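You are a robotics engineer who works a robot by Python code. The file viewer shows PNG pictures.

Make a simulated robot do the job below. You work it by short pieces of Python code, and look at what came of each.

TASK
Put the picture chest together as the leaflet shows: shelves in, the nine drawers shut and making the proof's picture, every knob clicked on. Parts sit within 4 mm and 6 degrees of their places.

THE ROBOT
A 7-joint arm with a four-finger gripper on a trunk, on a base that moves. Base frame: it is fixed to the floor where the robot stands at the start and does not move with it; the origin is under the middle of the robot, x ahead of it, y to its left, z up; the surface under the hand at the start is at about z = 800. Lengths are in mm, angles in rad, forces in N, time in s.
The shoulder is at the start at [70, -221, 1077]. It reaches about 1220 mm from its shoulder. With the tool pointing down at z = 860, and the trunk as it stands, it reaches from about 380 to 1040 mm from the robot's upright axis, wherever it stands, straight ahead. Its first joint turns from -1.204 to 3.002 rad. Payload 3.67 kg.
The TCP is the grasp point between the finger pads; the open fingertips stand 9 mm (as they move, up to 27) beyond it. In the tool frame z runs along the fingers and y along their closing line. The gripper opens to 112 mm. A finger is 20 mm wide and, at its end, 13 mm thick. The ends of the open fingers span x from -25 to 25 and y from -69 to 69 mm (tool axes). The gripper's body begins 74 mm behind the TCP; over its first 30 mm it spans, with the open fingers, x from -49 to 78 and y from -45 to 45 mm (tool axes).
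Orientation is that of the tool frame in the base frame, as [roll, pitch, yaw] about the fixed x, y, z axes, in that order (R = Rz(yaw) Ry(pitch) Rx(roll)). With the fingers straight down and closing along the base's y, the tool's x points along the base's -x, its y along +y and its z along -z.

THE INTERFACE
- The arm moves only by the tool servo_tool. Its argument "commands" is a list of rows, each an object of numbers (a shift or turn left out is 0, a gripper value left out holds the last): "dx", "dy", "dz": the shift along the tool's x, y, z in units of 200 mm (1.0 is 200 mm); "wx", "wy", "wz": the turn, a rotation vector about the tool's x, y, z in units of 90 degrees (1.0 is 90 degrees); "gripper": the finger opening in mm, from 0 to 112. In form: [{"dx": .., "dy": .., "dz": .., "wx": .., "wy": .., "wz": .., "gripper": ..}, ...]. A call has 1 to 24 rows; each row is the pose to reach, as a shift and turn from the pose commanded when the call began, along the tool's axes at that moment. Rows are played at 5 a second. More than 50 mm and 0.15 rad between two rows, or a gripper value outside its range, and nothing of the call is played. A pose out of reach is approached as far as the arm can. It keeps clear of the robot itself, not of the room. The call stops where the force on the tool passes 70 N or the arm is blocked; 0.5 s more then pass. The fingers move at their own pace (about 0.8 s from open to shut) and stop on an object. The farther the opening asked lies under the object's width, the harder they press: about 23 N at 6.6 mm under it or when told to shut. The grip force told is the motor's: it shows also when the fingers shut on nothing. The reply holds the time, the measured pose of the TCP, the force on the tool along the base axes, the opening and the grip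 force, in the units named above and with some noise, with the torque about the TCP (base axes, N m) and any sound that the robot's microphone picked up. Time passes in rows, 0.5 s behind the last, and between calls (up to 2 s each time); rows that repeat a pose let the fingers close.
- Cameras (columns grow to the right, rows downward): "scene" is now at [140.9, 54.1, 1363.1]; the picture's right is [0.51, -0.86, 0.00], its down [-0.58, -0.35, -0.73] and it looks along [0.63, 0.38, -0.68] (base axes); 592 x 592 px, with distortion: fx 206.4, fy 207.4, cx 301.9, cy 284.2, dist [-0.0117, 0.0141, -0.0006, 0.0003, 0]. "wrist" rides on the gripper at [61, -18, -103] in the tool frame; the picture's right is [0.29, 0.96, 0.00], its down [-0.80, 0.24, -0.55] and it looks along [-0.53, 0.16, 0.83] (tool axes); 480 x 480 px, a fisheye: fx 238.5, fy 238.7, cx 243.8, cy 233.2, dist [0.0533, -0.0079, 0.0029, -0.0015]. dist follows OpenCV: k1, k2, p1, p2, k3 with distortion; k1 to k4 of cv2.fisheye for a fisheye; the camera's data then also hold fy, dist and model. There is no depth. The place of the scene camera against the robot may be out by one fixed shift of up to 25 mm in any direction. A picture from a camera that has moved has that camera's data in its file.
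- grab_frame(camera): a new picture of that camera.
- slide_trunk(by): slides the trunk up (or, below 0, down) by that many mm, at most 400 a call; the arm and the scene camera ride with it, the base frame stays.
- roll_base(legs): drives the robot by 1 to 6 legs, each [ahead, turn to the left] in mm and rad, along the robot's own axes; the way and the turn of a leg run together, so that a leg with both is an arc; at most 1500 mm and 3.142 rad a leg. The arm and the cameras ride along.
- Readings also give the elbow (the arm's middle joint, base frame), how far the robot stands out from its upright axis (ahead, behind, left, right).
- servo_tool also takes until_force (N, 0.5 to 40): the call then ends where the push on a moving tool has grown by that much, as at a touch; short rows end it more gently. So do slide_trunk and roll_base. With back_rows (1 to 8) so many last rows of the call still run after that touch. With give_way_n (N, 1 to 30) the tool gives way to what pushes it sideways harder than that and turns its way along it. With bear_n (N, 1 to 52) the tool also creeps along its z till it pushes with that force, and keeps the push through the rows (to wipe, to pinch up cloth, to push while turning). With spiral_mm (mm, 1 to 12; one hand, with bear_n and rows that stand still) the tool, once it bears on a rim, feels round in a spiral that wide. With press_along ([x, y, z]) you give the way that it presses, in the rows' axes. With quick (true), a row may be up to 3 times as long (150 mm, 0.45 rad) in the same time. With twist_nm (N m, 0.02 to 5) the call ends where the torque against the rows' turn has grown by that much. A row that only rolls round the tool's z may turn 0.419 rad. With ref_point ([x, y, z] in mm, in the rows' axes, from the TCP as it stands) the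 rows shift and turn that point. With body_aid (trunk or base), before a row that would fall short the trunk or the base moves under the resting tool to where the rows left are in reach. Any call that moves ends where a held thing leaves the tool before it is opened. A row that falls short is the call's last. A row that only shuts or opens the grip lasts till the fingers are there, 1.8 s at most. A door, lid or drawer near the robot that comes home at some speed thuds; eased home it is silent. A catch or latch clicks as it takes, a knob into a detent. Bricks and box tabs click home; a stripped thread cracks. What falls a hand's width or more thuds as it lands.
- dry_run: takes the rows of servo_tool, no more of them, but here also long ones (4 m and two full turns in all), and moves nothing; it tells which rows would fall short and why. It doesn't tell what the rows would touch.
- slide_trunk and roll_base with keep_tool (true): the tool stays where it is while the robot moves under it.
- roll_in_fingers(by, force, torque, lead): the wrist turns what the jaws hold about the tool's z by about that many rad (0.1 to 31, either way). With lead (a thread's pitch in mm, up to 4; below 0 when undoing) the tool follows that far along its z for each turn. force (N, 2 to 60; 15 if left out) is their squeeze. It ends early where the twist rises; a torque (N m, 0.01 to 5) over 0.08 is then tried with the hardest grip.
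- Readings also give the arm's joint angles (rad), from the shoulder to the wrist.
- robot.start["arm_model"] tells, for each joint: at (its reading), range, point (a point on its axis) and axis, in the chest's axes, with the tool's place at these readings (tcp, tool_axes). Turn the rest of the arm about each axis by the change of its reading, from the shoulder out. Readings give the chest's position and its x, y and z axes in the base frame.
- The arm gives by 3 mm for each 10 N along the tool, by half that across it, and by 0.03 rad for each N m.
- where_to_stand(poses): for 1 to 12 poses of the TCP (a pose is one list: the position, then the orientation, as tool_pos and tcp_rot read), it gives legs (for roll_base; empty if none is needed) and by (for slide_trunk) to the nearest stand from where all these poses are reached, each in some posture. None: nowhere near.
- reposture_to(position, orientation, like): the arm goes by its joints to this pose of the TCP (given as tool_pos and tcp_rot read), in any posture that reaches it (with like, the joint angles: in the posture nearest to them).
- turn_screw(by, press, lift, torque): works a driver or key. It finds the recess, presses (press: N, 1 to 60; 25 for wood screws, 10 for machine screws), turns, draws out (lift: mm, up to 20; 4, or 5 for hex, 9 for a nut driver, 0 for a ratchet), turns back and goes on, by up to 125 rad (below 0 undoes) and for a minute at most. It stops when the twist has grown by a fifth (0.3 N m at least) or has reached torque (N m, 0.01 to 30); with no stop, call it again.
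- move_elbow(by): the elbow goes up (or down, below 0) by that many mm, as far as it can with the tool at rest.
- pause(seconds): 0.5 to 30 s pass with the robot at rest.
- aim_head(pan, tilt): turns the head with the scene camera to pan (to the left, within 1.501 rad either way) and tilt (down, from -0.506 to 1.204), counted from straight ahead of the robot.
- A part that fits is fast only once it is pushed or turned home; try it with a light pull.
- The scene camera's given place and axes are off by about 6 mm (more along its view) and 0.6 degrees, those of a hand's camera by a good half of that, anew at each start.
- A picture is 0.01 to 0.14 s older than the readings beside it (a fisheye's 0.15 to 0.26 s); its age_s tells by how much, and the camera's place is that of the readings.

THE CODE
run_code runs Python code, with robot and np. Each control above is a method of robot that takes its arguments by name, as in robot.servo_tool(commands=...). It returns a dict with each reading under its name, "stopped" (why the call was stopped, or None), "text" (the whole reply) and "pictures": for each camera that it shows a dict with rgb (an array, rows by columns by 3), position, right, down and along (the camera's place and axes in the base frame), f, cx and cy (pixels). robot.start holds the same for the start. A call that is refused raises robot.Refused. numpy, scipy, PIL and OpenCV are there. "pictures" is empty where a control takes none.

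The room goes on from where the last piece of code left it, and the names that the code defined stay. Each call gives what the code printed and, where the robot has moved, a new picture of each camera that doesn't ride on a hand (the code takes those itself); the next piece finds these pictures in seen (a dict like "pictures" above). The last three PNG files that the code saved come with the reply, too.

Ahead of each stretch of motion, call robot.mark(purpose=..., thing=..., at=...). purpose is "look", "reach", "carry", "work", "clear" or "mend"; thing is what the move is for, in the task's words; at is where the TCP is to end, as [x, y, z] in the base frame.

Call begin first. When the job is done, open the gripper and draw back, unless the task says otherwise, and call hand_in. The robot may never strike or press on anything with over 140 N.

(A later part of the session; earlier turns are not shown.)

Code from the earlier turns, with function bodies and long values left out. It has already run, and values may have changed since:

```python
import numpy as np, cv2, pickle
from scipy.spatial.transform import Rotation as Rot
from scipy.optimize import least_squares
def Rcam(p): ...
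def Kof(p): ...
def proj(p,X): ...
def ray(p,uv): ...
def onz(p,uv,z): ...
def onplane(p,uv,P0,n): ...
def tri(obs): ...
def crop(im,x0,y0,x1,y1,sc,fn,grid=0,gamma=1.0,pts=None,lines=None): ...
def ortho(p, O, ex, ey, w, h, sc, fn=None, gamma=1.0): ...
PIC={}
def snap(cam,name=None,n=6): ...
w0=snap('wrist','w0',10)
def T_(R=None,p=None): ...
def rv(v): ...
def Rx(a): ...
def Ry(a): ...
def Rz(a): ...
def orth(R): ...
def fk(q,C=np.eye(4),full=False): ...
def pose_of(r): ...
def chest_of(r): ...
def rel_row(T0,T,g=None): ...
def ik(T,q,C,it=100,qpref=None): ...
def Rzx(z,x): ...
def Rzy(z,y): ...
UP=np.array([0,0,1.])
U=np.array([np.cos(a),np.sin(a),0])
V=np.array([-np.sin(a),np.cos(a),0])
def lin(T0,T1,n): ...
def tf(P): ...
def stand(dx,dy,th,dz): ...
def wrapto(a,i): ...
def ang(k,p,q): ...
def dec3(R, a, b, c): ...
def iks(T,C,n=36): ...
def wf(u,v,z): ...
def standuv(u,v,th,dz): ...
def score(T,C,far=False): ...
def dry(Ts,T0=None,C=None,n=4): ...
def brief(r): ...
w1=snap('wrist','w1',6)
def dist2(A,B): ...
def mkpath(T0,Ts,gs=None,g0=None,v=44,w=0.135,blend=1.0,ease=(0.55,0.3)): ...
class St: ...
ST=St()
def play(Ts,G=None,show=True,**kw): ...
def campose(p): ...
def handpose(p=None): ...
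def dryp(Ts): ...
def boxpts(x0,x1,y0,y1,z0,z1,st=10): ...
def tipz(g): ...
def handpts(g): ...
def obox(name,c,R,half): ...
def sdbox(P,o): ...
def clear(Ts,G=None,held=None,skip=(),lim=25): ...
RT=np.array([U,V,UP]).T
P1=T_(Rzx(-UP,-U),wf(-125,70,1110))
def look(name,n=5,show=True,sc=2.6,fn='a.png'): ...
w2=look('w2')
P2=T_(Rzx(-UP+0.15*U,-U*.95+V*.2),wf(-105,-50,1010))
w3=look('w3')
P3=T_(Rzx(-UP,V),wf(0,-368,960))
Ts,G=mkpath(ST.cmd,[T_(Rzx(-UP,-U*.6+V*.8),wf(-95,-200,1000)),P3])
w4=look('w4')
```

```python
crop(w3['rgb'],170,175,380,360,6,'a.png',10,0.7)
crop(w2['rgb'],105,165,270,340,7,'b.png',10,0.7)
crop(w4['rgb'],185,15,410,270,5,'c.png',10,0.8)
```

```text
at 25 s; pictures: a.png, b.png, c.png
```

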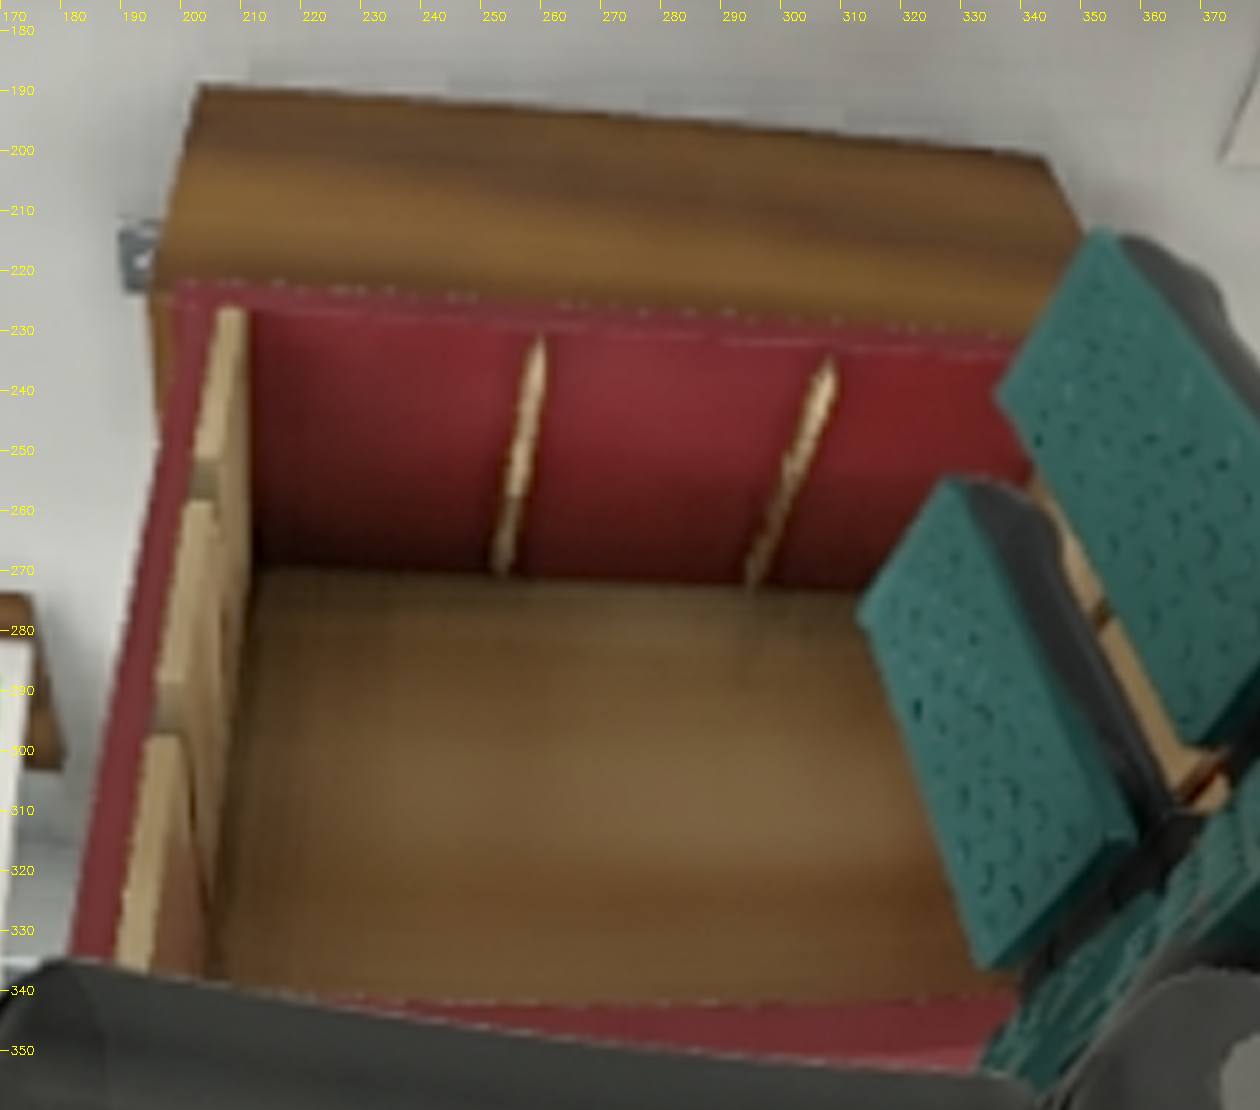

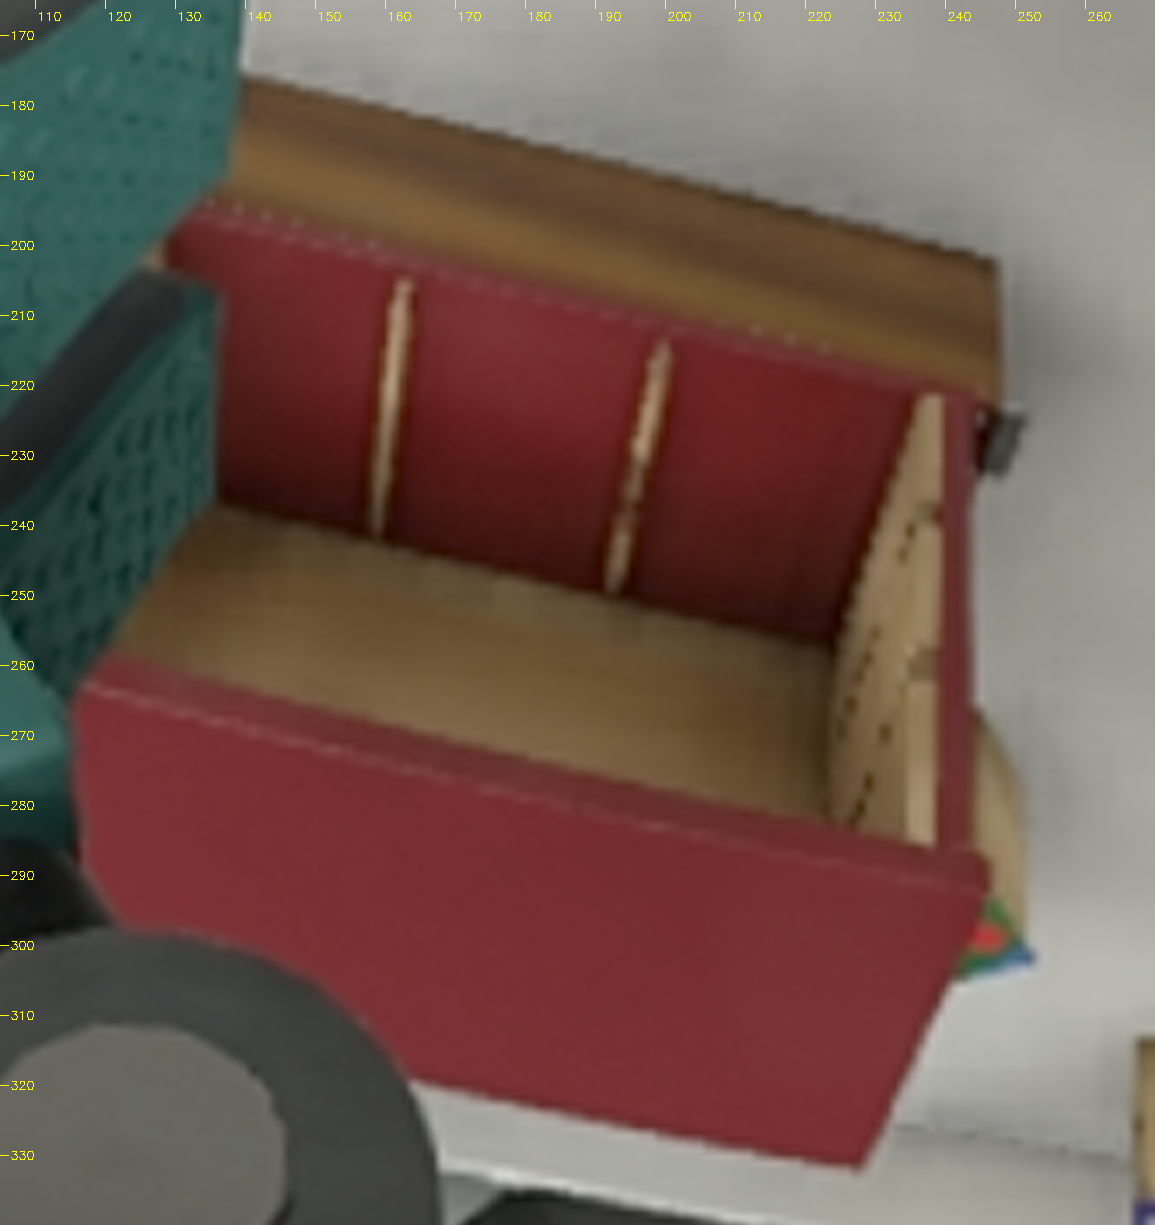

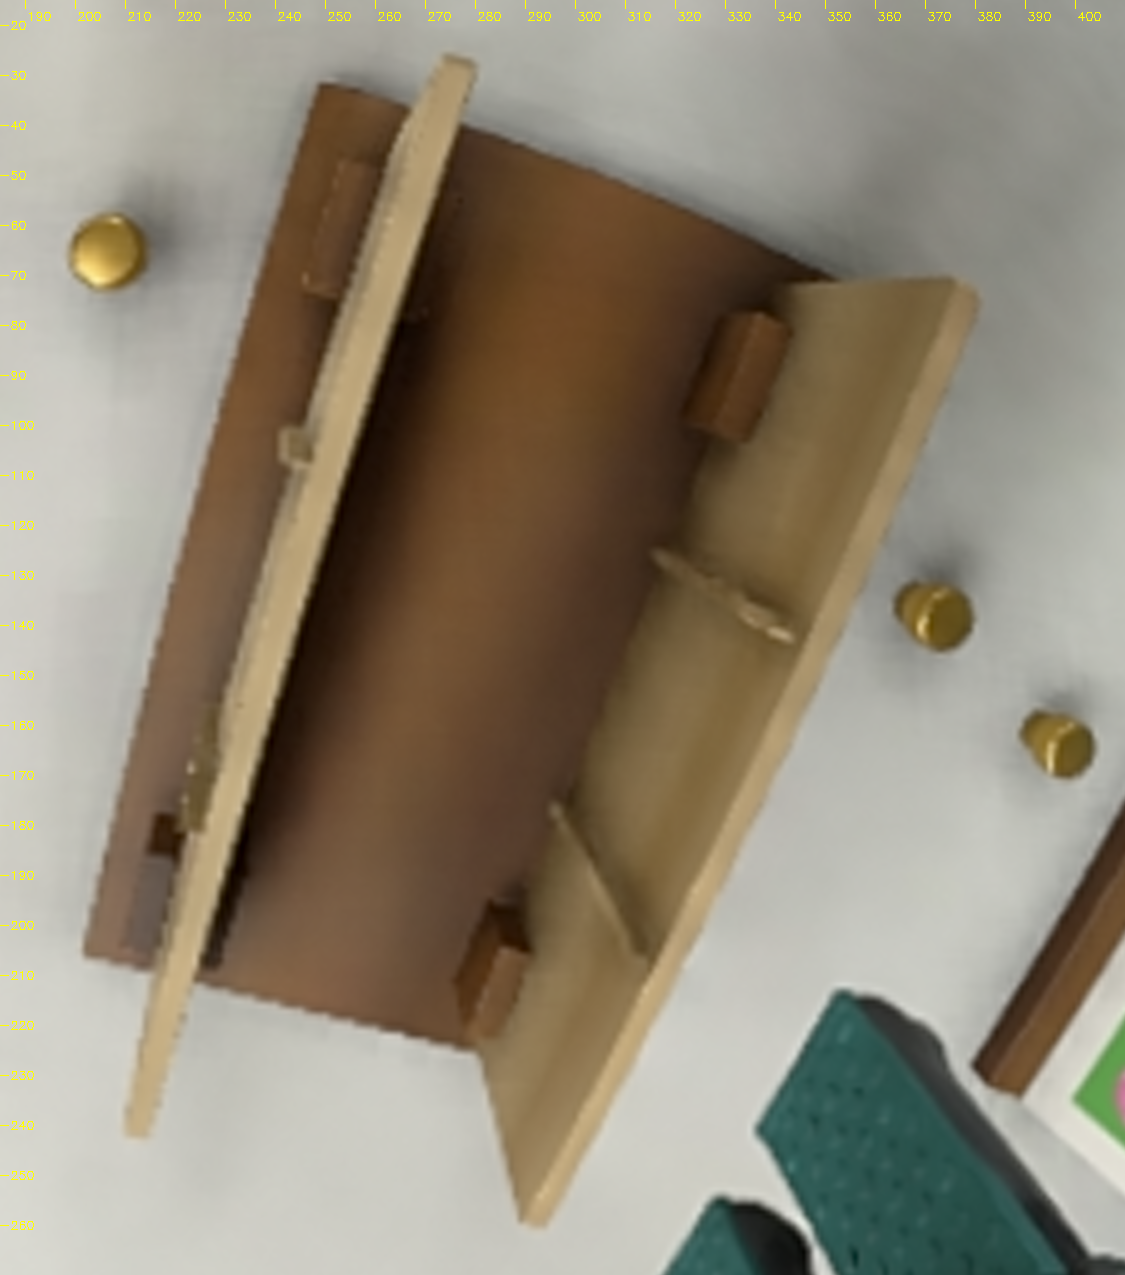

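```python
lib5=r'''
from scipy.ndimage import map_coordinates, gaussian_filter1d
PAR={};PRI={}
def setp(**kw):
    for k,v in kw.items():
        if isinstance(v,tuple):PAR[k]=float(v[0]);PRI[k]=(float(v[0]),float(v[1]))
        else:PAR[k]=float(v)
def camT(p,P=None):
    P=PAR if P is None else P
    T=campose(p)@T_(rv(np.array([P['crx'],P['cry'],P['crz']])/1000),[P['ctx'],P['cty'],P['ctz']])
    return T
def cal(p,P=None):
    P=PAR if P is None else P
    if p['model']!='fisheye':return p
    T=camT(p,P);q=dict(p);q['position']=T[:3,3];q['right'],q['down'],q['along']=T[:3,:3].T
    q['f']=p['f']+P.get('df',0);q['fy']=p['fy']+P.get('df',0);q['cx']=p['cx']+P.get('dcx',0);q['cy']=p['cy']+P.get('dcy',0)
    return q
def gmask(p):
    if 'mask' not in p:
        im=cv2.GaussianBlur(p['rgb'].astype(np.float32),(0,0),1.0);r,g,b=im[...,0],im[...,1],im[...,2]
        teal=(g>r*1.25)&(b>r*1.2)&(b>0.8*g)&(b<1.12*g)&(g<170);mx=im.max(2);mn=im.min(2)
        dark=(mx<100)&(mx-mn<0.16*mx+2)
        m=cv2.morphologyEx((teal|dark).astype(np.uint8),cv2.MORPH_OPEN,np.ones((3,3),np.uint8))
        n,l=cv2.connectedComponents(cv2.dilate(m,np.ones((3,3),np.uint8)));keep=set(np.unique(l[[5,470,470,470,5],[5,240,5,470,470]]))-{0}
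        p['mask']=cv2.dilate(np.isin(l,list(keep)).astype(np.uint8),np.ones((5,5),np.uint8))>0
    return p['mask']
MOD={}   # name -> function(P,pic) giving dict edge -> (A,B) in the base frame
def measure(pn,mn,en,t=(0.08,0.92),rng=3.0,thr=6,usemask=True):
    p=PIC[pn];c=cal(p);A,B=MOD[mn](PAR,p)[en]
    L=np.linalg.norm(np.diff(proj(c,A+np.linspace(t[0],t[1],9)[:,None]*(B-A)),axis=0),axis=1).sum()
    n=int(np.clip(L/1.5,2,40));s=np.linspace(t[0],t[1],n);X=A+s[:,None]*(B-A)
    u=proj(c,X);d=proj(c,X+1e-3*(B-A))-u;d/=np.linalg.norm(d,axis=1)[:,None];nr=np.c_[-d[:,1],d[:,0]]
    o=np.arange(-rng-1.5,rng+1.51,0.25)
    if 'sm' not in p:p['sm']=np.asarray(p['rgb'],np.float32)
    prof=0
    for k in(-0.7,0,0.7):
        Q=(u+k*d)[:,None,:]+o[None,:,None]*nr[:,None,:]
        prof=prof+cv2.remap(p['sm'],Q[...,0].astype(np.float32),Q[...,1].astype(np.float32),cv2.INTER_CUBIC)/3
    g=np.linalg.norm(gaussian_filter1d(prof,2.0,axis=1,order=1,mode='nearest'),axis=2)*4
    out=[];m=gmask(p) if usemask else None
    for i in range(n):
        if not(3<u[i,0]<476 and 3<u[i,1]<476):continue
        if m is not None and m[int(round(u[i,1])),int(round(u[i,0]))]:continue
        gi=g[i];pk=[j for j in range(1,len(o)-1) if gi[j]>=gi[j-1] and gi[j]>gi[j+1] and abs(o[j])<=rng and gi[j]>thr]
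        if not pk:continue
        j=max(pk,key=lambda j:gi[j]*np.exp(-0.5*(o[j]/rng)**2))
        dd=0.5*(gi[j-1]-gi[j+1])/(gi[j-1]-2*gi[j]+gi[j+1]);out.append(u[i]+(o[j]+dd*0.25)*nr[i])
    return np.array(out).reshape(-1,2)
EOB={};POB={}
def addedges(pn,mn,ens,**kw):
    for en in ens:
        k=dict(kw)
        if isinstance(en,tuple):k['t']=en[1:];en=en[0]
        EOB[(pn,mn,en)]=dict(kw=k,pts=None)
def remeasure(sel=lambda k:True,**kw):
    for k,o in EOB.items():
        if sel(k):o['pts']=measure(*k,**{**o['kw'],**kw})
def resid(P,sel,detail=False):
    R=[];cams={};mods={};D={}
    for k,o in EOB.items():
        if not sel(k) or o['pts'] is None or len(o['pts'])<2:continue
        pn,mn,en=k
        if pn not in cams:cams[pn]=cal(PIC[pn],P)
        if (pn,mn) not in mods:mods[pn,mn]=MOD[mn](P,PIC[pn])
        c=cams[pn];A,B=mods[pn,mn][en];n=np.cross(A-c['position'],B-c['position']);n/=np.linalg.norm(n)
        key=(c['f'],c['cx'],c['cy'],id(o['pts']))
        if o.get('key')!=key:o['key']=key;o['ray']=ray(c,o['pts'])@Rcam(c)
        e=o['ray']@(n@Rcam(c))*245;D[k]=e;R.append(e*min(1,np.sqrt(8/len(e)))*o.get('w',1))
    for k,uv in POB.items():
        if not sel(k):continue
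        pn,mn,en=k
        if pn not in cams:cams[pn]=cal(PIC[pn],P)
        if (pn,mn) not in mods:mods[pn,mn]=MOD[mn](P,PIC[pn])
        e=proj(cams[pn],mods[pn,mn][en])-uv;D[k]=e;R.append(e*1.5)
    return D if detail else np.concatenate(R)
def fit(names,sel=lambda k:True,sig=0.5,quiet=False):
    names=list(names);x0=np.array([PAR[k] for k in names])
    def f(x):
        P=dict(PAR);P.update(zip(names,x));r=resid(P,sel)/sig
        r=np.sign(r)*np.sqrt(2*np.log1p(0.5*r*r))
        return np.r_[r,[(P[k]-PRI[k][0])/PRI[k][1] for k in names if k in PRI]]
    s=least_squares(f,x0,x_scale='jac',max_nfev=40,diff_step=None)
    PAR.update(zip(names,map(float,s.x)))
    sd=np.sqrt(np.diag(np.linalg.pinv(s.jac.T@s.jac)))
    if not quiet:print(' '.join('%s=%.2f(%.2f)'%(k,PAR[k],e) for k,e in zip(names,sd)),'| rms %.2f'%np.sqrt(np.median(resid(PAR,sel)**2)/0.455))
def report(sel=lambda k:True,lim=0.5):
    for k,e in resid(PAR,sel,True).items():
        if np.sqrt(np.mean(e**2))>lim:print('   ',k,len(e),'mean %.2f sd %.2f'%(e.mean(),e.std()) if len(e)>2 else e)
def show(pn,mns,box,sc,fn='a.png',gamma=0.75,used=True,pts=True):
    p=PIC[pn];c=cal(p);L=[];Q=[]
    for mn in mns:
        for en,e in MOD[mn](PAR,p).items():
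            if isinstance(e,tuple):
                if used and (pn,mn,en) not in EOB:continue
                L.append(proj(c,e[0]+np.linspace(0,1,20)[:,None]*(e[1]-e[0])))
                o=EOB.get((pn,mn,en))
                if pts and o and o['pts'] is not None:Q+=list(o['pts'])
            else:Q.append(proj(c,e))
    crop(p['rgb'],*box,sc,fn,10,gamma,np.array(Q) if Q else None,L)
def xf(T,d):
    R=T[:3,:3];t=T[:3,3]
    return {k:((R@np.asarray(e[0],float)+t,R@np.asarray(e[1],float)+t) if isinstance(e,tuple) else R@np.asarray(e,float)+t) for k,e in d.items()}
'''
open('lib5.py','w').write(lib5);exec(lib5)
for p in (w0,w1): p['hand']=handpose(p)
setp(crx=(0,8),cry=(0,8),crz=(0,8),ctx=(0,3),cty=(0,3),ctz=(0,3),df=(0,0.7),dcx=(0,0.7),dcy=(0,0.7))
crop(w3['rgb'],225,60,430,165,6.5,'a.png',10,0.8)
crop(w2['rgb'],35,85,325,170,5,'b.png',10,0.8)
crop(w4['rgb'],5,45,120,145,9,'c.png',10,0.8)
```

```text
at 25 s; pictures: a.png, b.png, c.png
```

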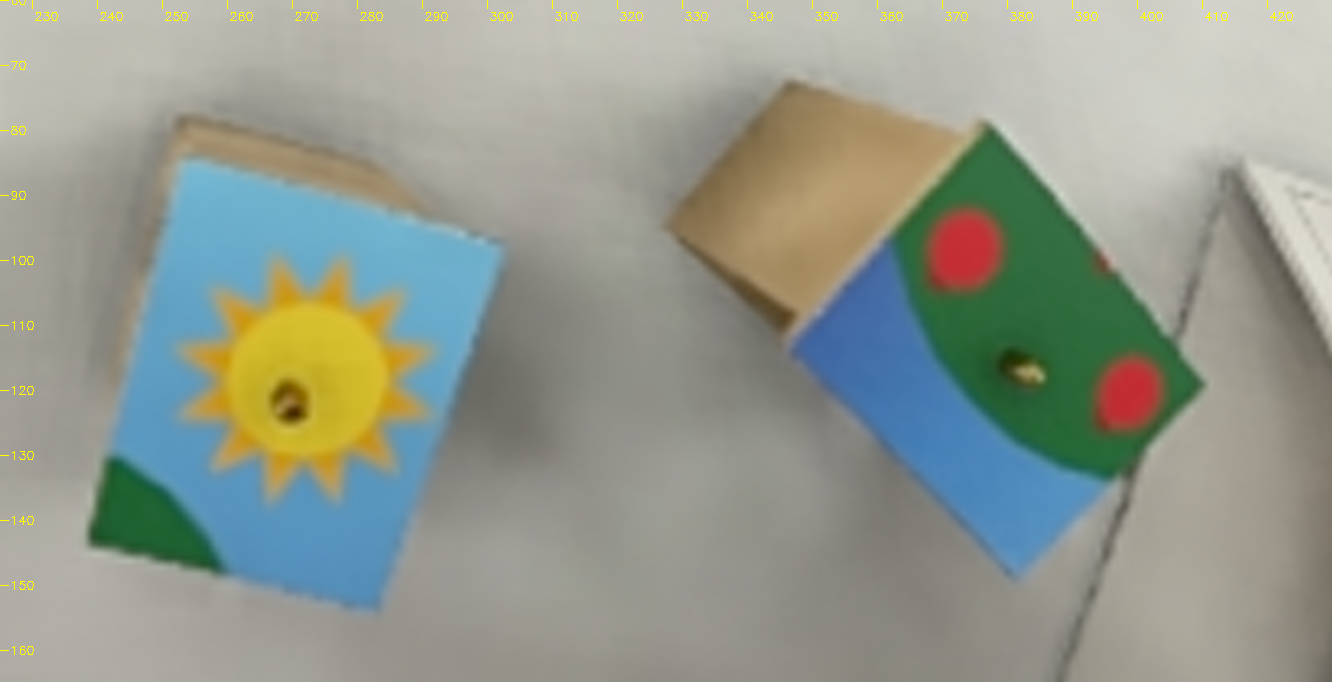

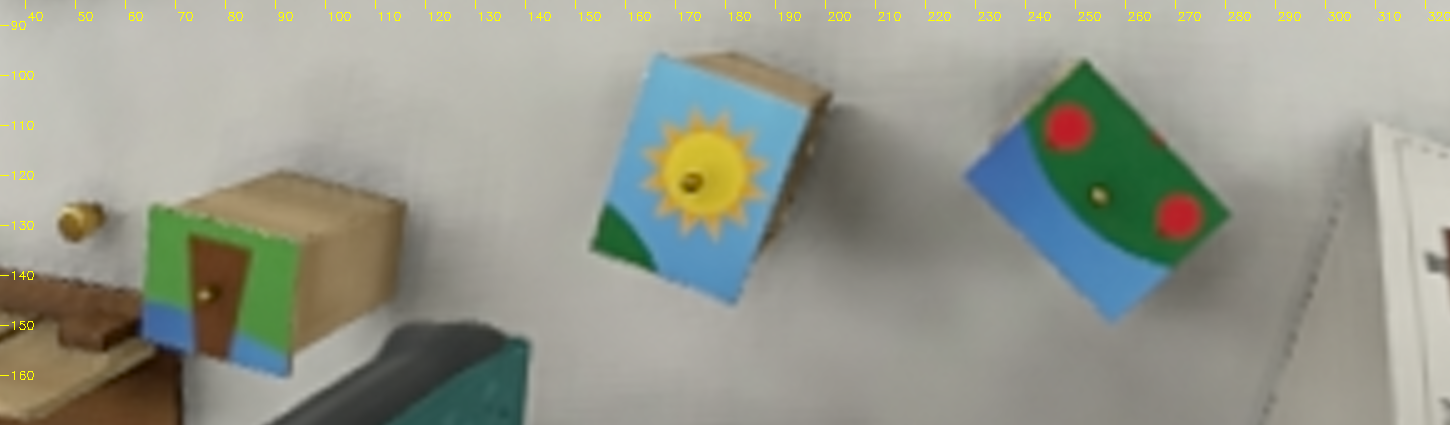

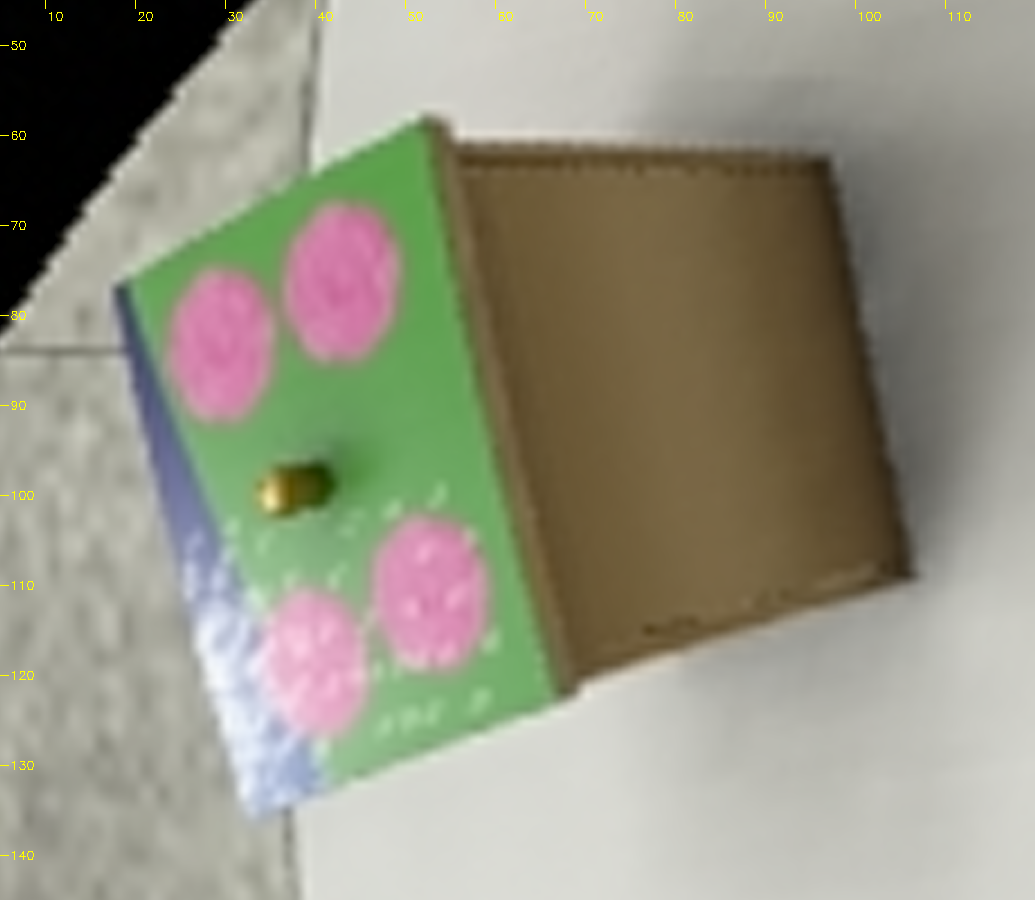

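```python
setp(zt=800,dw=60,dh=46,dd=71,pt=(4,1),bw=55,bb=(0,1),bh=36,pl=8,pb=(0,1))
def drawer_edges(P):
    w=P['dw']/2;h=P['dh']/2;d=P['dd'];t=P['pt'];b=P['bw']/2;y0=-h+P['bb'];y1=y0+P['bh']
    c=dict(TL=(-w,h),TR=(w,h),BL=(-w,-h),BR=(w,-h));e={}
    for k,v in c.items():e[k]=[*v,0]
    for k,(a,bb) in dict(top=('TL','TR'),bot=('BL','BR'),left=('BL','TL'),right=('BR','TR')).items():
        e[k]=([*c[a],0],[*c[bb],0]);e[k+'_p']=([*c[a],-t],[*c[bb],-t])
    cb=dict(TL=(-b,y1),TR=(b,y1),BL=(-b,y0),BR=(b,y0))
    for k,v in cb.items():e['e'+k]=([*v,-t],[*v,-d]);e['b'+k]=[*v,-d]
    for k,(a,bb) in dict(top=('TL','TR'),bot=('BL','BR'),left=('BL','TL'),right=('BR','TR')).items():e[k+'_b']=([*cb[a],-d],[*cb[bb],-d])
    e['peg0']=[0,P['pb'],0];e['peg1']=[0,P['pb'],P['pl']]
    return e
def drawerT(k,P=None):
    P=PAR if P is None else P
    return T_(RT@Rz(np.radians(P[k+'_a'])),wf(P[k+'_u'],P[k+'_v'],P['zt']+P['dd']))
DR=['topmid','sun','trunk','flowers','moon','mid','rabbit','butterfly','owl']
for k in DR: MOD[k]=(lambda k:lambda P,p:xf(drawerT(k,P),drawer_edges(P)))(k)
def dpts(pn,k,init=False,**c):
    for n,uv in c.items():POB[(pn,k,n)]=np.array(uv,float)
    if init:
        X={n:tf(onz(cal(PIC[pn]),uv,PAR['zt']+PAR['dd']))[:2] for n,uv in c.items() if n in('TL','TR','BL','BR')};e=drawer_edges(PAR)
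        A=np.array([e[n][:2] for n in X]);B=np.array(list(X.values()));a=(A-A.mean(0))@[1,1j];b=(B-B.mean(0))@[1,1j];an=np.angle((b*a.conj()).sum())
        o=B.mean(0)-Rz(an)[:2,:2]@A.mean(0);setp(**{k+'_u':o[0],k+'_v':o[1],k+'_a':np.degrees(an)})
dpts('w3','sun',True,BL=(253,84),BR=(238.7,143.7),TR=(283.3,154),TL=(302.7,97.5),bBL=(252.5,77.7))
dpts('w2','sun',BL=(166,95.6),BR=(153,134.7),TR=(182,146),TL=(196.5,106.7),bBL=(181.5,95.3),bTL=(201.5,103.7))
dpts('w3','topmid',True,BR=(377,78.7),BL=(410.5,119),TL=(381.5,149),TR=(346.5,114.3),bBR=(346.3,72.2),bTR=(327.2,94.8))
dpts('w2','topmid',BR=(251.7,96.7),BL=(281,127.7),TL=(257.5,149.5),TR=(227.7,120))
dpts('w0','topmid',TL=(173,167),TR=(146.3,166.5),BR=(146,145),BL=(173.3,145.5))
dpts('w2','trunk',True,BR=(65,126),BL=(95,133.3),TL=(93,160.3),TR=(63.2,152.3),bBR=(91.3,119),bBL=(116.2,125.3))
dpts('w3','trunk',BR=(96.7,150.7),BL=(146.5,153.3),TL=(149,189),bBR=(126.5,129),bBL=(164.5,131.3))
dpts('w4','flowers',True,BR=(52,58),BL=(66.7,123),TL=(33,136.5),TR=(17.5,77),bBR=(97.2,62.3),bBL=(106.8,109))
dpts('w3','flowers',bTR=(41.5,47.3)) if False else None
# knobs: top centres
setp(kh=18)
def knobmod(P,p): return {k:wf(P[k+'_u'],P[k+'_v'],P['zt']+P['kh']) for k in KN}
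KN={'k1':(-56,-300),'k2':(178,-338),'k3':(160,278),'k4':(200,408),'k5':(253,389),'k6':(317,157),'k7':(74,239),'k8':(48,372),'k9':(140,-330)}
for k,v in KN.items():setp(**{k+'_u':v[0],k+'_v':v[1]})
MOD['knobs']=knobmod
POB['w4','knobs','k1']=np.array([206.4,65.2]);POB['w2','knobs','k1']=np.array([49.8,129.7]);POB['w3','knobs','k1']=np.array([71.8,153.8])
CAM=['crx','cry','crz','ctx','cty','ctz']
dn=lambda ks:[k+s for k in ks for s in('_u','_v','_a')]
fit(CAM+['zt','dw','dh','dd','bw','bb','bh','kh','k1_u','k1_v']+dn(DR[:4]),sig=0.7);report(lim=0.7)
```

```text
crx=3.06(2.93) cry=14.47(1.90) crz=-3.54(2.36) ctx=0.87(1.10) cty=-2.06(2.15) ctz=2.02(1.66) zt=790.96(2.66) dw=59.65(0.28) dh=45.98(0.27) dd=79.24(0.72) bw=56.39(0.57) bb=1.60(0.35) bh=38.43(0.63) kh=21.54(2.03) k1_u=-56.56(0.88) k1_v=-291.44(0.68) topmid_u=-151.33(0.75) topmid_v=82.99(0.88) topmid_a=-117.91(0.33) sun_u=-124.89(0.63) sun_v=-26.41(0.93) sun_a=-7.47(0.32) trunk_u=-61.20(0.68) trunk_v=-179.91(1.06) trunk_a=-93.05(0.43) flowers_u=-193.28(1.25) flowers_v=-341.19(0.75) flowers_a=112.65(0.45) | rms 0.34
    ('w2', 'sun', 'bBL') 2 [-1.33  0.17]
    ('w3', 'trunk', 'TL') 2 [0.1  1.14]
    ('w3', 'trunk', 'bBL') 2 [ 0.91 -0.57]
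at 25 s; pictures: none, as the robot has not moved
```

```python
def tr(*a):
    X,e=tri([(cal(PIC[a[i]]),a[i+1]) for i in range(0,len(a),2)]);return tf(X),np.abs(e).max()
print('plinth BL',tr('w3',(344,201.3),'w2',(247.5,202)))
print('plinth BR',tf(onz(cal(w3),(203.3,189),791)))
print('ribR',tr('w3',(260,230.5),'w2',(163,204.5)),'ribL',tr('w3',(308.5,234.5),'w2',(200,213.5)))
print('ribR back',tr('w3',(253.5,271),'w2',(159,242)),'ribL',tr('w3',(295,273),'w2',(192.3,250)))
print('topFL',tr('w2',(246,292.5),'w0',(194.5,249)),'topBL',tr('w2',(228,332),'w0',(215.5,281)),'FR',tr('w2',(115,262.5),'w0',(116,277)))
n=U
for nm,pn,uv in [('pl topR','w3',(194.7,223.5)),('outR bot','w3',(199,223)),('linerR o','w3',(206.7,226.3)),('linerR i','w3',(211,226.5)),('g1lo','w3',(204.5,251.5)),('g1hi','w3',(203.5,258.3)),('g2lo','w3',(198.5,289)),('g2hi','w3',(197,297.5)),
  ('linerL o','w2',(239.7,221.5)),('linerL i','w2',(236,221)),('outL','w2',(244.3,222)),('plL','w2',(248,222)),('g1lo','w2',(237.5,237)),('g1hi','w2',(237.5,240.5)),('g2lo','w2',(237,258)),('g2hi','w2',(237,262.3)),('ceil','w2',(236.5,285.5))]:
    print(nm,tf(onplane(cal(PIC[pn]),uv,wf(2,0,0),U)))
for uv in [(273.5,26),(280.3,27.7),(209.7,242),(215,242.3),(375.5,70.5),(380.7,74),(289,259.5),(294,260.3)]:print(tf(onz(cal(w4),uv,873)))
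for uv in [(248.8,31.7),(201.5,206)]:print(tf(onz(cal(w4),uv,795)))
crop(w3['rgb'],0,140,140,260,9,'a.png',10,0.8)
crop(w2['rgb'],0,115,110,215,11,'b.png',10,0.8)
```

```text
plinth BL (array([  2.95, 123.4 , 792.42]), np.float64(0.2))
plinth BR [  6.98 -98.73 791.  ]
ribR (array([  5.28, -18.25, 878.22]), np.float64(0.2)) ribL (array([  3.49,  42.94, 880.3 ]), np.float64(0.0))
ribR back (array([ 79.83, -16.43, 880.45]), np.float64(0.1)) ribL (array([ 77.91,  44.27, 881.66]), np.float64(0.1))
topFL (array([  -1.4 ,  117.36, 1026.03]), np.float64(2.7)) topBL (array([  78.91,  117.82, 1027.85]), np.float64(2.1)) FR (array([ -35.03,  -15.36, 1070.69]), np.float64(3.7))
pl topR [  2.   -97.4  877.85]
outR bot [  2.   -92.39 876.33]
linerR o [  2.   -82.43 881.32]
linerR i [  2.   -77.32 881.1 ]
g1lo [  2.   -80.02 922.33]
g1hi [  2.   -79.92 932.03]
g2lo [  2.   -80.14 970.45]
g2hi [  2.   -80.35 979.84]
linerL o [  2.   108.13 875.65]
linerL i [  2.   101.89 877.16]
outL [  2.   115.99 873.36]
plL [  2.   122.44 870.16]
g1lo [  2.   105.07 921.82]
g1hi [  2.   105.2  930.68]
g2lo [  2.   105.07 970.25]
g2hi [  2.   105.2  978.82]
ceil [   2.    105.21 1019.67]
[ -10.52 -253.05  873.  ]
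[  -5.64 -252.55  873.  ]
[  -7.51 -443.8   873.  ]
[  -2.48 -442.65  873.  ]
[  73.62 -251.29  873.  ]
[  78.98 -251.59  873.  ]
[  75.55 -442.22  873.  ]
[  81.14 -441.78  873.  ]
[ -28.51 -244.8   795.  ]
[ -25.31 -450.14  795.  ]
at 25 s; pictures: a.png, b.png
```

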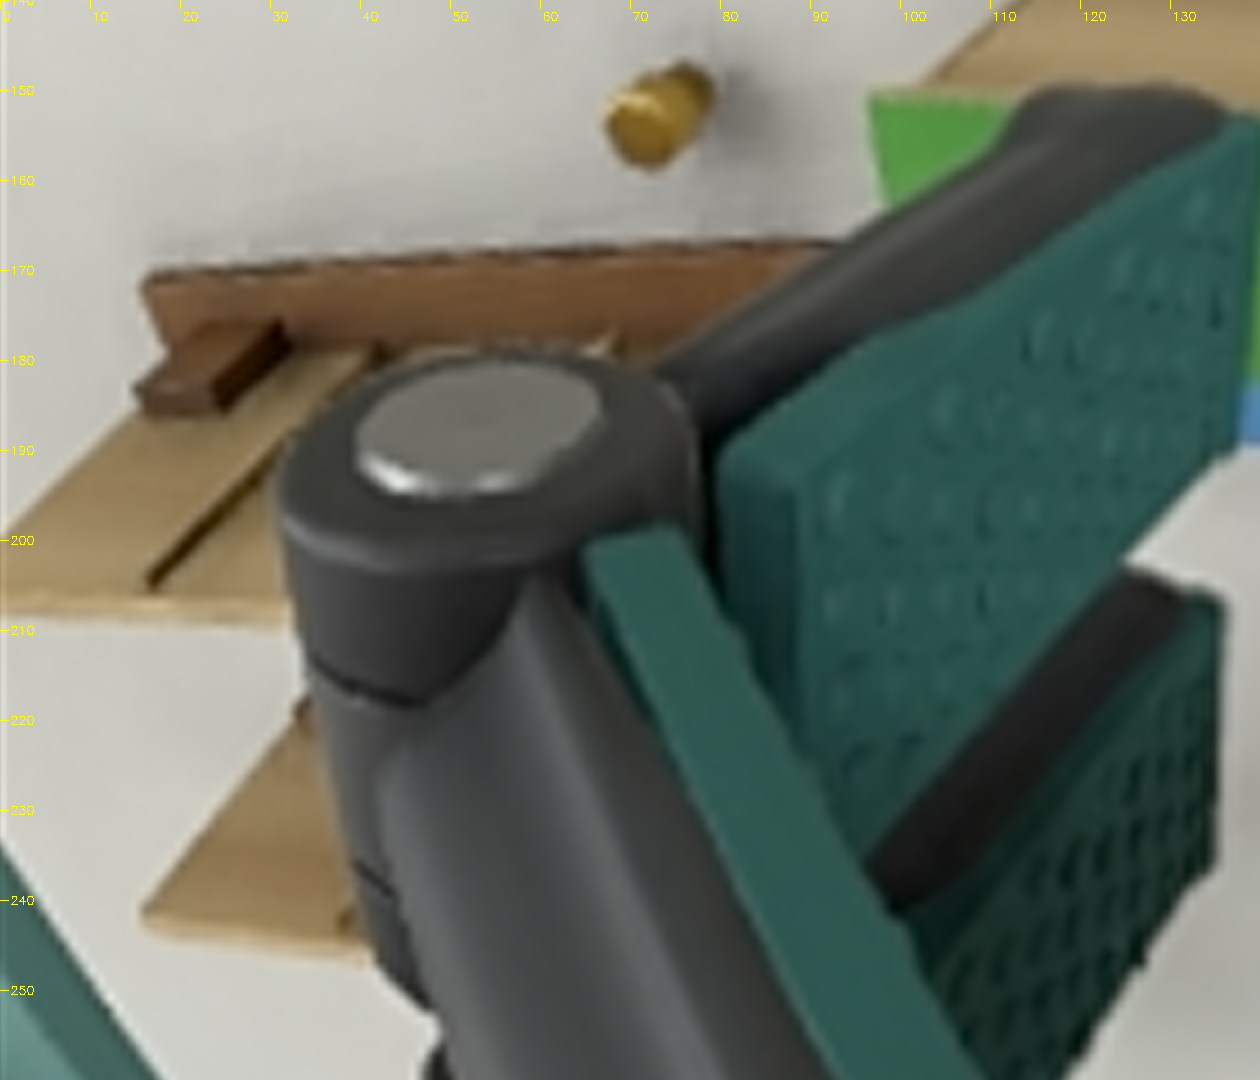

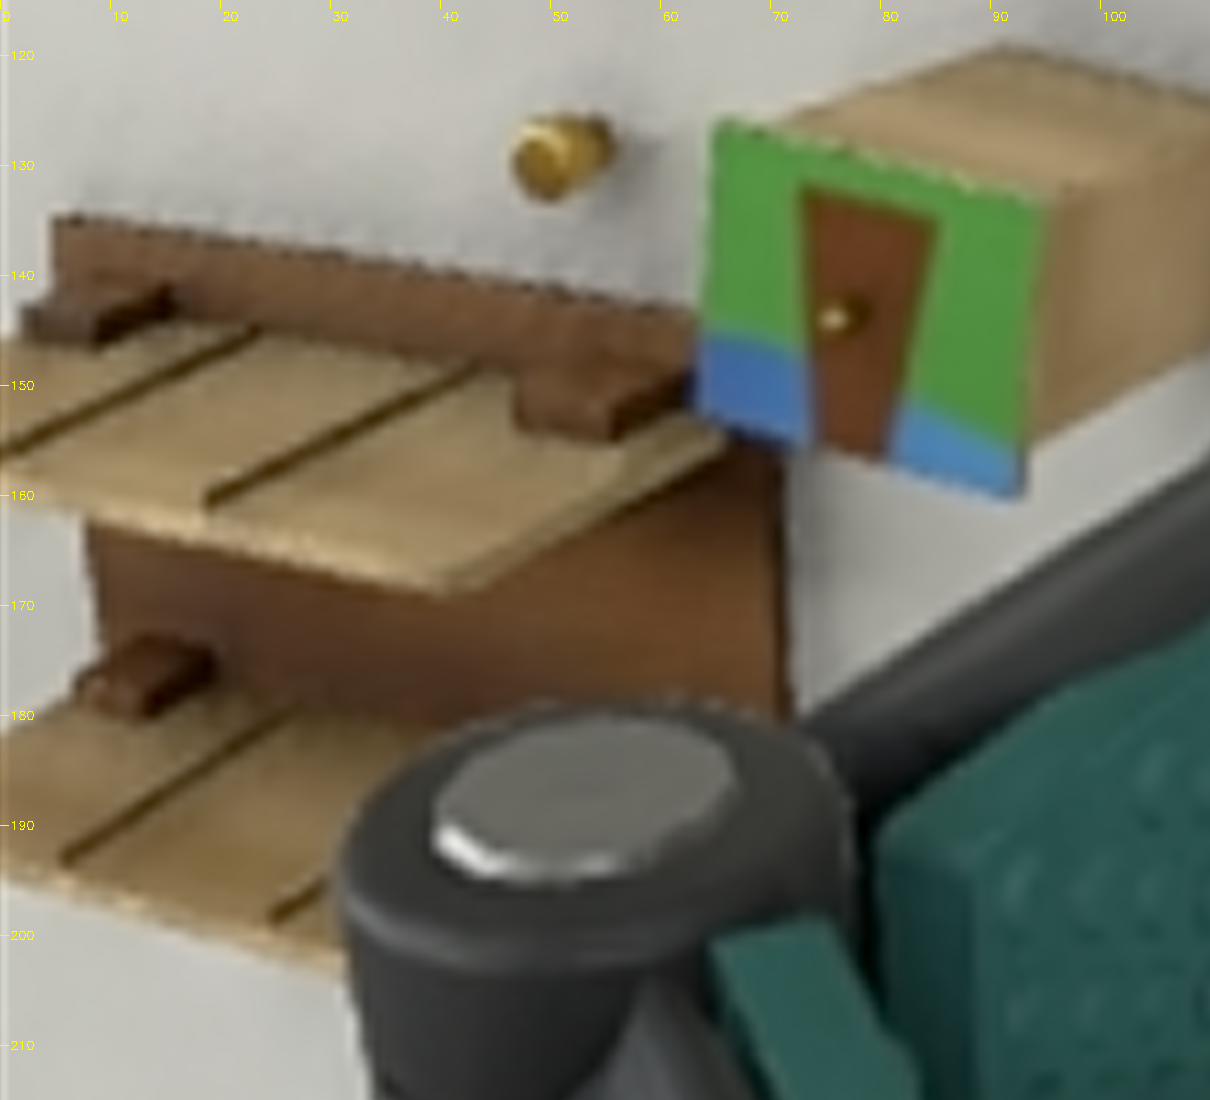

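```python
setp(c_u=4.5,c_v=12.3,c_a=1.0,pw=111,p0=(0,1),zp=872,zf=877,wo=104,wi=96,wl=90.5,zc=1018,ztop=1026,wt=106,dtop=78,ov=(2,2),D=74,g1=924.5,g2=973,gm=(4.5,1),rib=30.5,ld=(0,1))
def chestT(P=None):
    P=PAR if P is None else P
    return T_(RT@Rz(np.radians(P['c_a'])),wf(P['c_u'],P['c_v'],0))
def chestmod(P,p):
    g=P;zt,zp,zf,zc,zo=g['zt'],g['zp'],g['zf'],g['zc'],g['ztop'];pw,p0,wo,wi,wl,wt,D,ov,ld=[g[k] for k in('pw','p0','wo','wi','wl','wt','D','ov','ld')]
    e=dict(pl_bot=([-p0,-pw,zt],[-p0,pw,zt]),pl_top=([-p0,-pw,zp],[-p0,pw,zp]),floor=([0,-wl,zf],[0,wl,zf]),back=([D,-wl,zf],[D,wl,zf]),ceil=([-ov,-wl,zc],[-ov,wl,zc]),
      topF=([-ov,-wt,zo],[-ov,wt,zo]),topB=([g['dtop'],-wt,zo],[g['dtop'],wt,zo]),ceilB=([D,-wl,zc],[D,wl,zc]))
    for n,s in(('L',1),('R',-1)):
        e['pl'+n]=([-p0,s*pw,zt],[-p0,s*pw,zp]);e['out'+n]=([0,s*wo,zf],[0,s*wo,zc]);e['in'+n]=([0,s*wi,zf],[0,s*wi,zc]);e['lin'+n]=([ld,s*wl,zf],[ld,s*wl,zc])
        e['top'+n]=([-ov,s*wt,zo],[g['dtop'],s*wt,zo]);e['fl'+n]=([0,s*wl,zf],[D,s*wl,zf]);e['pltop'+n]=([0,s*pw,zp],[115,s*pw,zp])
        for k in('g1','g2'):
            e[k+'lo'+n]=([ld,s*wl,g[k]-g['gm']],[ld,s*wi,g[k]-g['gm']]);e[k+'hi'+n]=([ld,s*wl,g[k]+g['gm']],[ld,s*wi,g[k]+g['gm']])
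    return xf(chestT(P),e)
MOD['chest']=chestmod
setp(sw=191,st=5,sd=(76,3),sz=873,A_u=-6.5,A_v=-348,A_a=0.95,B_u=77.3,B_v=-346.7,B_a=0.7,A_t=(0,1.5),B_t=(0,1.5))
def shelf_edges(P):
    # origin: middle of the front edge; x: normal (ribs at -x), y: along, z: toward the front
    w=P['sw']/2;t=P['st']/2;d=P['sd'];e={}
    for n,x in(('r',-t),('p',t)):
        e['front'+n]=([x,-w,0],[x,w,0]);e['rear'+n]=([x,-w,-d],[x,w,-d])
        e['L'+n]=([x,w,0],[x,w,-d]);e['R'+n]=([x,-w,0],[x,-w,-d])
    e['endL']=([-t,w,0],[t,w,0]);e['endR']=([-t,-w,0],[t,-w,0])
    return e
def shelfT(k,P=None):
    P=PAR if P is None else P
    return T_(RT@Rz(np.radians(P[k+'_a']))@Ry(np.radians(P[k+'_t'])),wf(P[k+'_u'],P[k+'_v'],P['sz']))
for k in 'AB':MOD[k]=(lambda k:lambda P,p:xf(shelfT(k,P),shelf_edges(P)))(k)
for pn in['w2','w3','w0','w1']:addedges(pn,'topmid',['top','bot','left','right'],rng=2)
for pn in['w2','w3']:addedges(pn,'sun',['top','bot','left','right'],rng=2)
addedges('w2','trunk',['top','bot','left','right','bot_b','eBR'],rng=2);addedges('w3','trunk',['bot_b','eBR'],rng=2);addedges('w3','topmid',['right_b','eBR'],rng=2)
addedges('w4','flowers',['top','bot','left','right','bot_b','eBR','eBL'],rng=2)
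addedges('w3','chest',['pl_bot','plR','plL','back','outR','inR','pltopR'])
addedges('w2','chest',['pl_bot','plL','back',('outL',.1,.7),'inL','ceil','topB','topL','topR','flL'])
for pn in['w0','w1']:addedges(pn,'chest',[('pl_bot',.05,.9),'topB','topL',('topF',.05,.9)])
addedges('w4','A',[('frontp',.03,.97),('frontr',.03,.25),('endL',.3,.7),('endR',.3,.7)]);addedges('w4','B',[('frontp',.03,.97),('endL',.3,.7),('endR',.3,.7),'Lr','Rr',('rearr',.3,.7)])
addedges('w2','A',[('frontp',.5,.97),'Lp']);addedges('w3','A',[('frontp',.1,.5)]);addedges('w3','B',[('frontp',.03,.3),('Rr',.05,.6)]);addedges('w2','B',[('frontp',.3,.8)])
CH=['c_u','c_v','c_a','pw','p0','zp','zf','wo','wi','wl','zc','ztop','wt','dtop','ov','D'];SH=['sw','st','sd','sz','A_u','A_v','A_a','B_u','B_v','B_a','A_t','B_t']
ALL=CAM+['zt','dw','dh','dd','bw','bb','bh','kh','k1_u','k1_v']+dn(DR[:4])+CH+SH
for it in range(3):
    remeasure();fit(ALL,quiet=it<2)
report()
show('w3',['chest'],(170,175,380,360),6,'a.png');show('w2',['chest'],(105,165,270,340),7,'b.png');show('w4',['A','B'],(185,15,410,270),5,'c.png')
```

```text
crx=-2.90(1.52) cry=13.97(0.72) crz=-6.77(0.89) ctx=1.79(0.46) cty=-7.98(1.41) ctz=6.55(1.05) zt=783.82(1.66) dw=59.83(0.12) dh=46.21(0.12) dd=79.87(0.34) bw=56.95(0.24) bb=2.00(0.16) bh=38.32(0.41) kh=23.23(1.09) k1_u=-56.12(0.44) k1_v=-290.60(0.39) topmid_u=-151.41(0.29) topmid_v=82.98(0.40) topmid_a=-117.85(0.19) sun_u=-124.99(0.25) sun_v=-26.30(0.41) sun_a=-7.25(0.18) trunk_u=-60.70(0.26) trunk_v=-179.68(0.48) trunk_a=-93.08(0.27) flowers_u=-192.89(0.54) flowers_v=-340.54(0.35) flowers_a=112.41(0.24) c_u=4.57(0.94) c_v=13.32(0.43) c_a=0.82(0.14) pw=111.63(0.23) p0=-0.60(0.88) zp=865.47(2.48) zf=873.35(2.01) wo=102.62(0.29) wi=95.46(0.26) wl=90.19(0.38) zc=1014.04(1.72) ztop=1021.71(1.65) wt=104.79(0.23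) dtop=79.81(1.06) ov=2.94(1.01) D=77.53(1.76) sw=183.18(0.92) st=5.96(0.26) sd=74.23(1.41) sz=874.32(1.19) A_u=-7.21(0.52) A_v=-345.02(0.52) A_a=0.97(0.14) B_u=73.51(0.81) B_v=-343.39(0.52) B_a=0.80(0.16) A_t=0.37(0.76) B_t=-0.10(0.43) | rms 0.17
    ('w3', 'topmid', 'left') 23 mean 0.28 sd 0.46
    ('w0', 'topmid', 'bot') 15 mean -0.50 sd 0.20
    ('w3', 'chest', 'back') 34 mean -0.11 sd 0.64
    ('w3', 'chest', 'outR') 40 mean 0.10 sd 0.79
    ('w3', 'chest', 'pltopR') 31 mean -0.07 sd 1.39
    ('w2', 'chest', 'topB') 15 mean 1.00 sd 0.10
    ('w2', 'chest', 'topL') 24 mean 0.07 sd 0.66
    ('w0', 'chest', 'topL') 20 mean -0.09 sd 0.73
    ('w1', 'chest', 'topB') 33 mean -0.30 sd 0.54
    ('w1', 'chest', 'topL') 21 mean -0.53 sd 0.66
    ('w1', 'chest', 'topF') 37 mean -0.14 sd 0.58
    ('w4', 'A', 'frontr') 26 mean -0.11 sd 0.84
    ('w4', 'B', 'endL') 2 [0.7  0.48]
    ('w4', 'B', 'rearr') 38 mean 0.18 sd 1.21
    ('w3', 'A', 'frontp') 16 mean -0.29 sd 0.94
    ('w3', 'B', 'frontp') 12 mean -0.56 sd 0.36
    ('w2', 'B', 'frontp') 17 mean -0.72 sd 0.87
    ('w2', 'sun', 'bBL') 2 [-1.08 -0.13]
    ('w3', 'topmid', 'TR') 2 [-0.44 -0.56]
    ('w0', 'topmid', 'TL') 2 [ 0.71 -0.36]
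    ('w0', 'topmid', 'TR') 2 [ 0.68 -1.04]
    ('w2', 'trunk', 'TL') 2 [-0.57  0.57]
    ('w2', 'trunk', 'bBL') 2 [1.01 0.15]
    ('w3', 'trunk', 'TL') 2 [-0.01  1.35]
    ('w3', 'trunk', 'bBL') 2 [ 1.17 -0.61]
at 25 s; pictures: a.png, b.png, c.png
```

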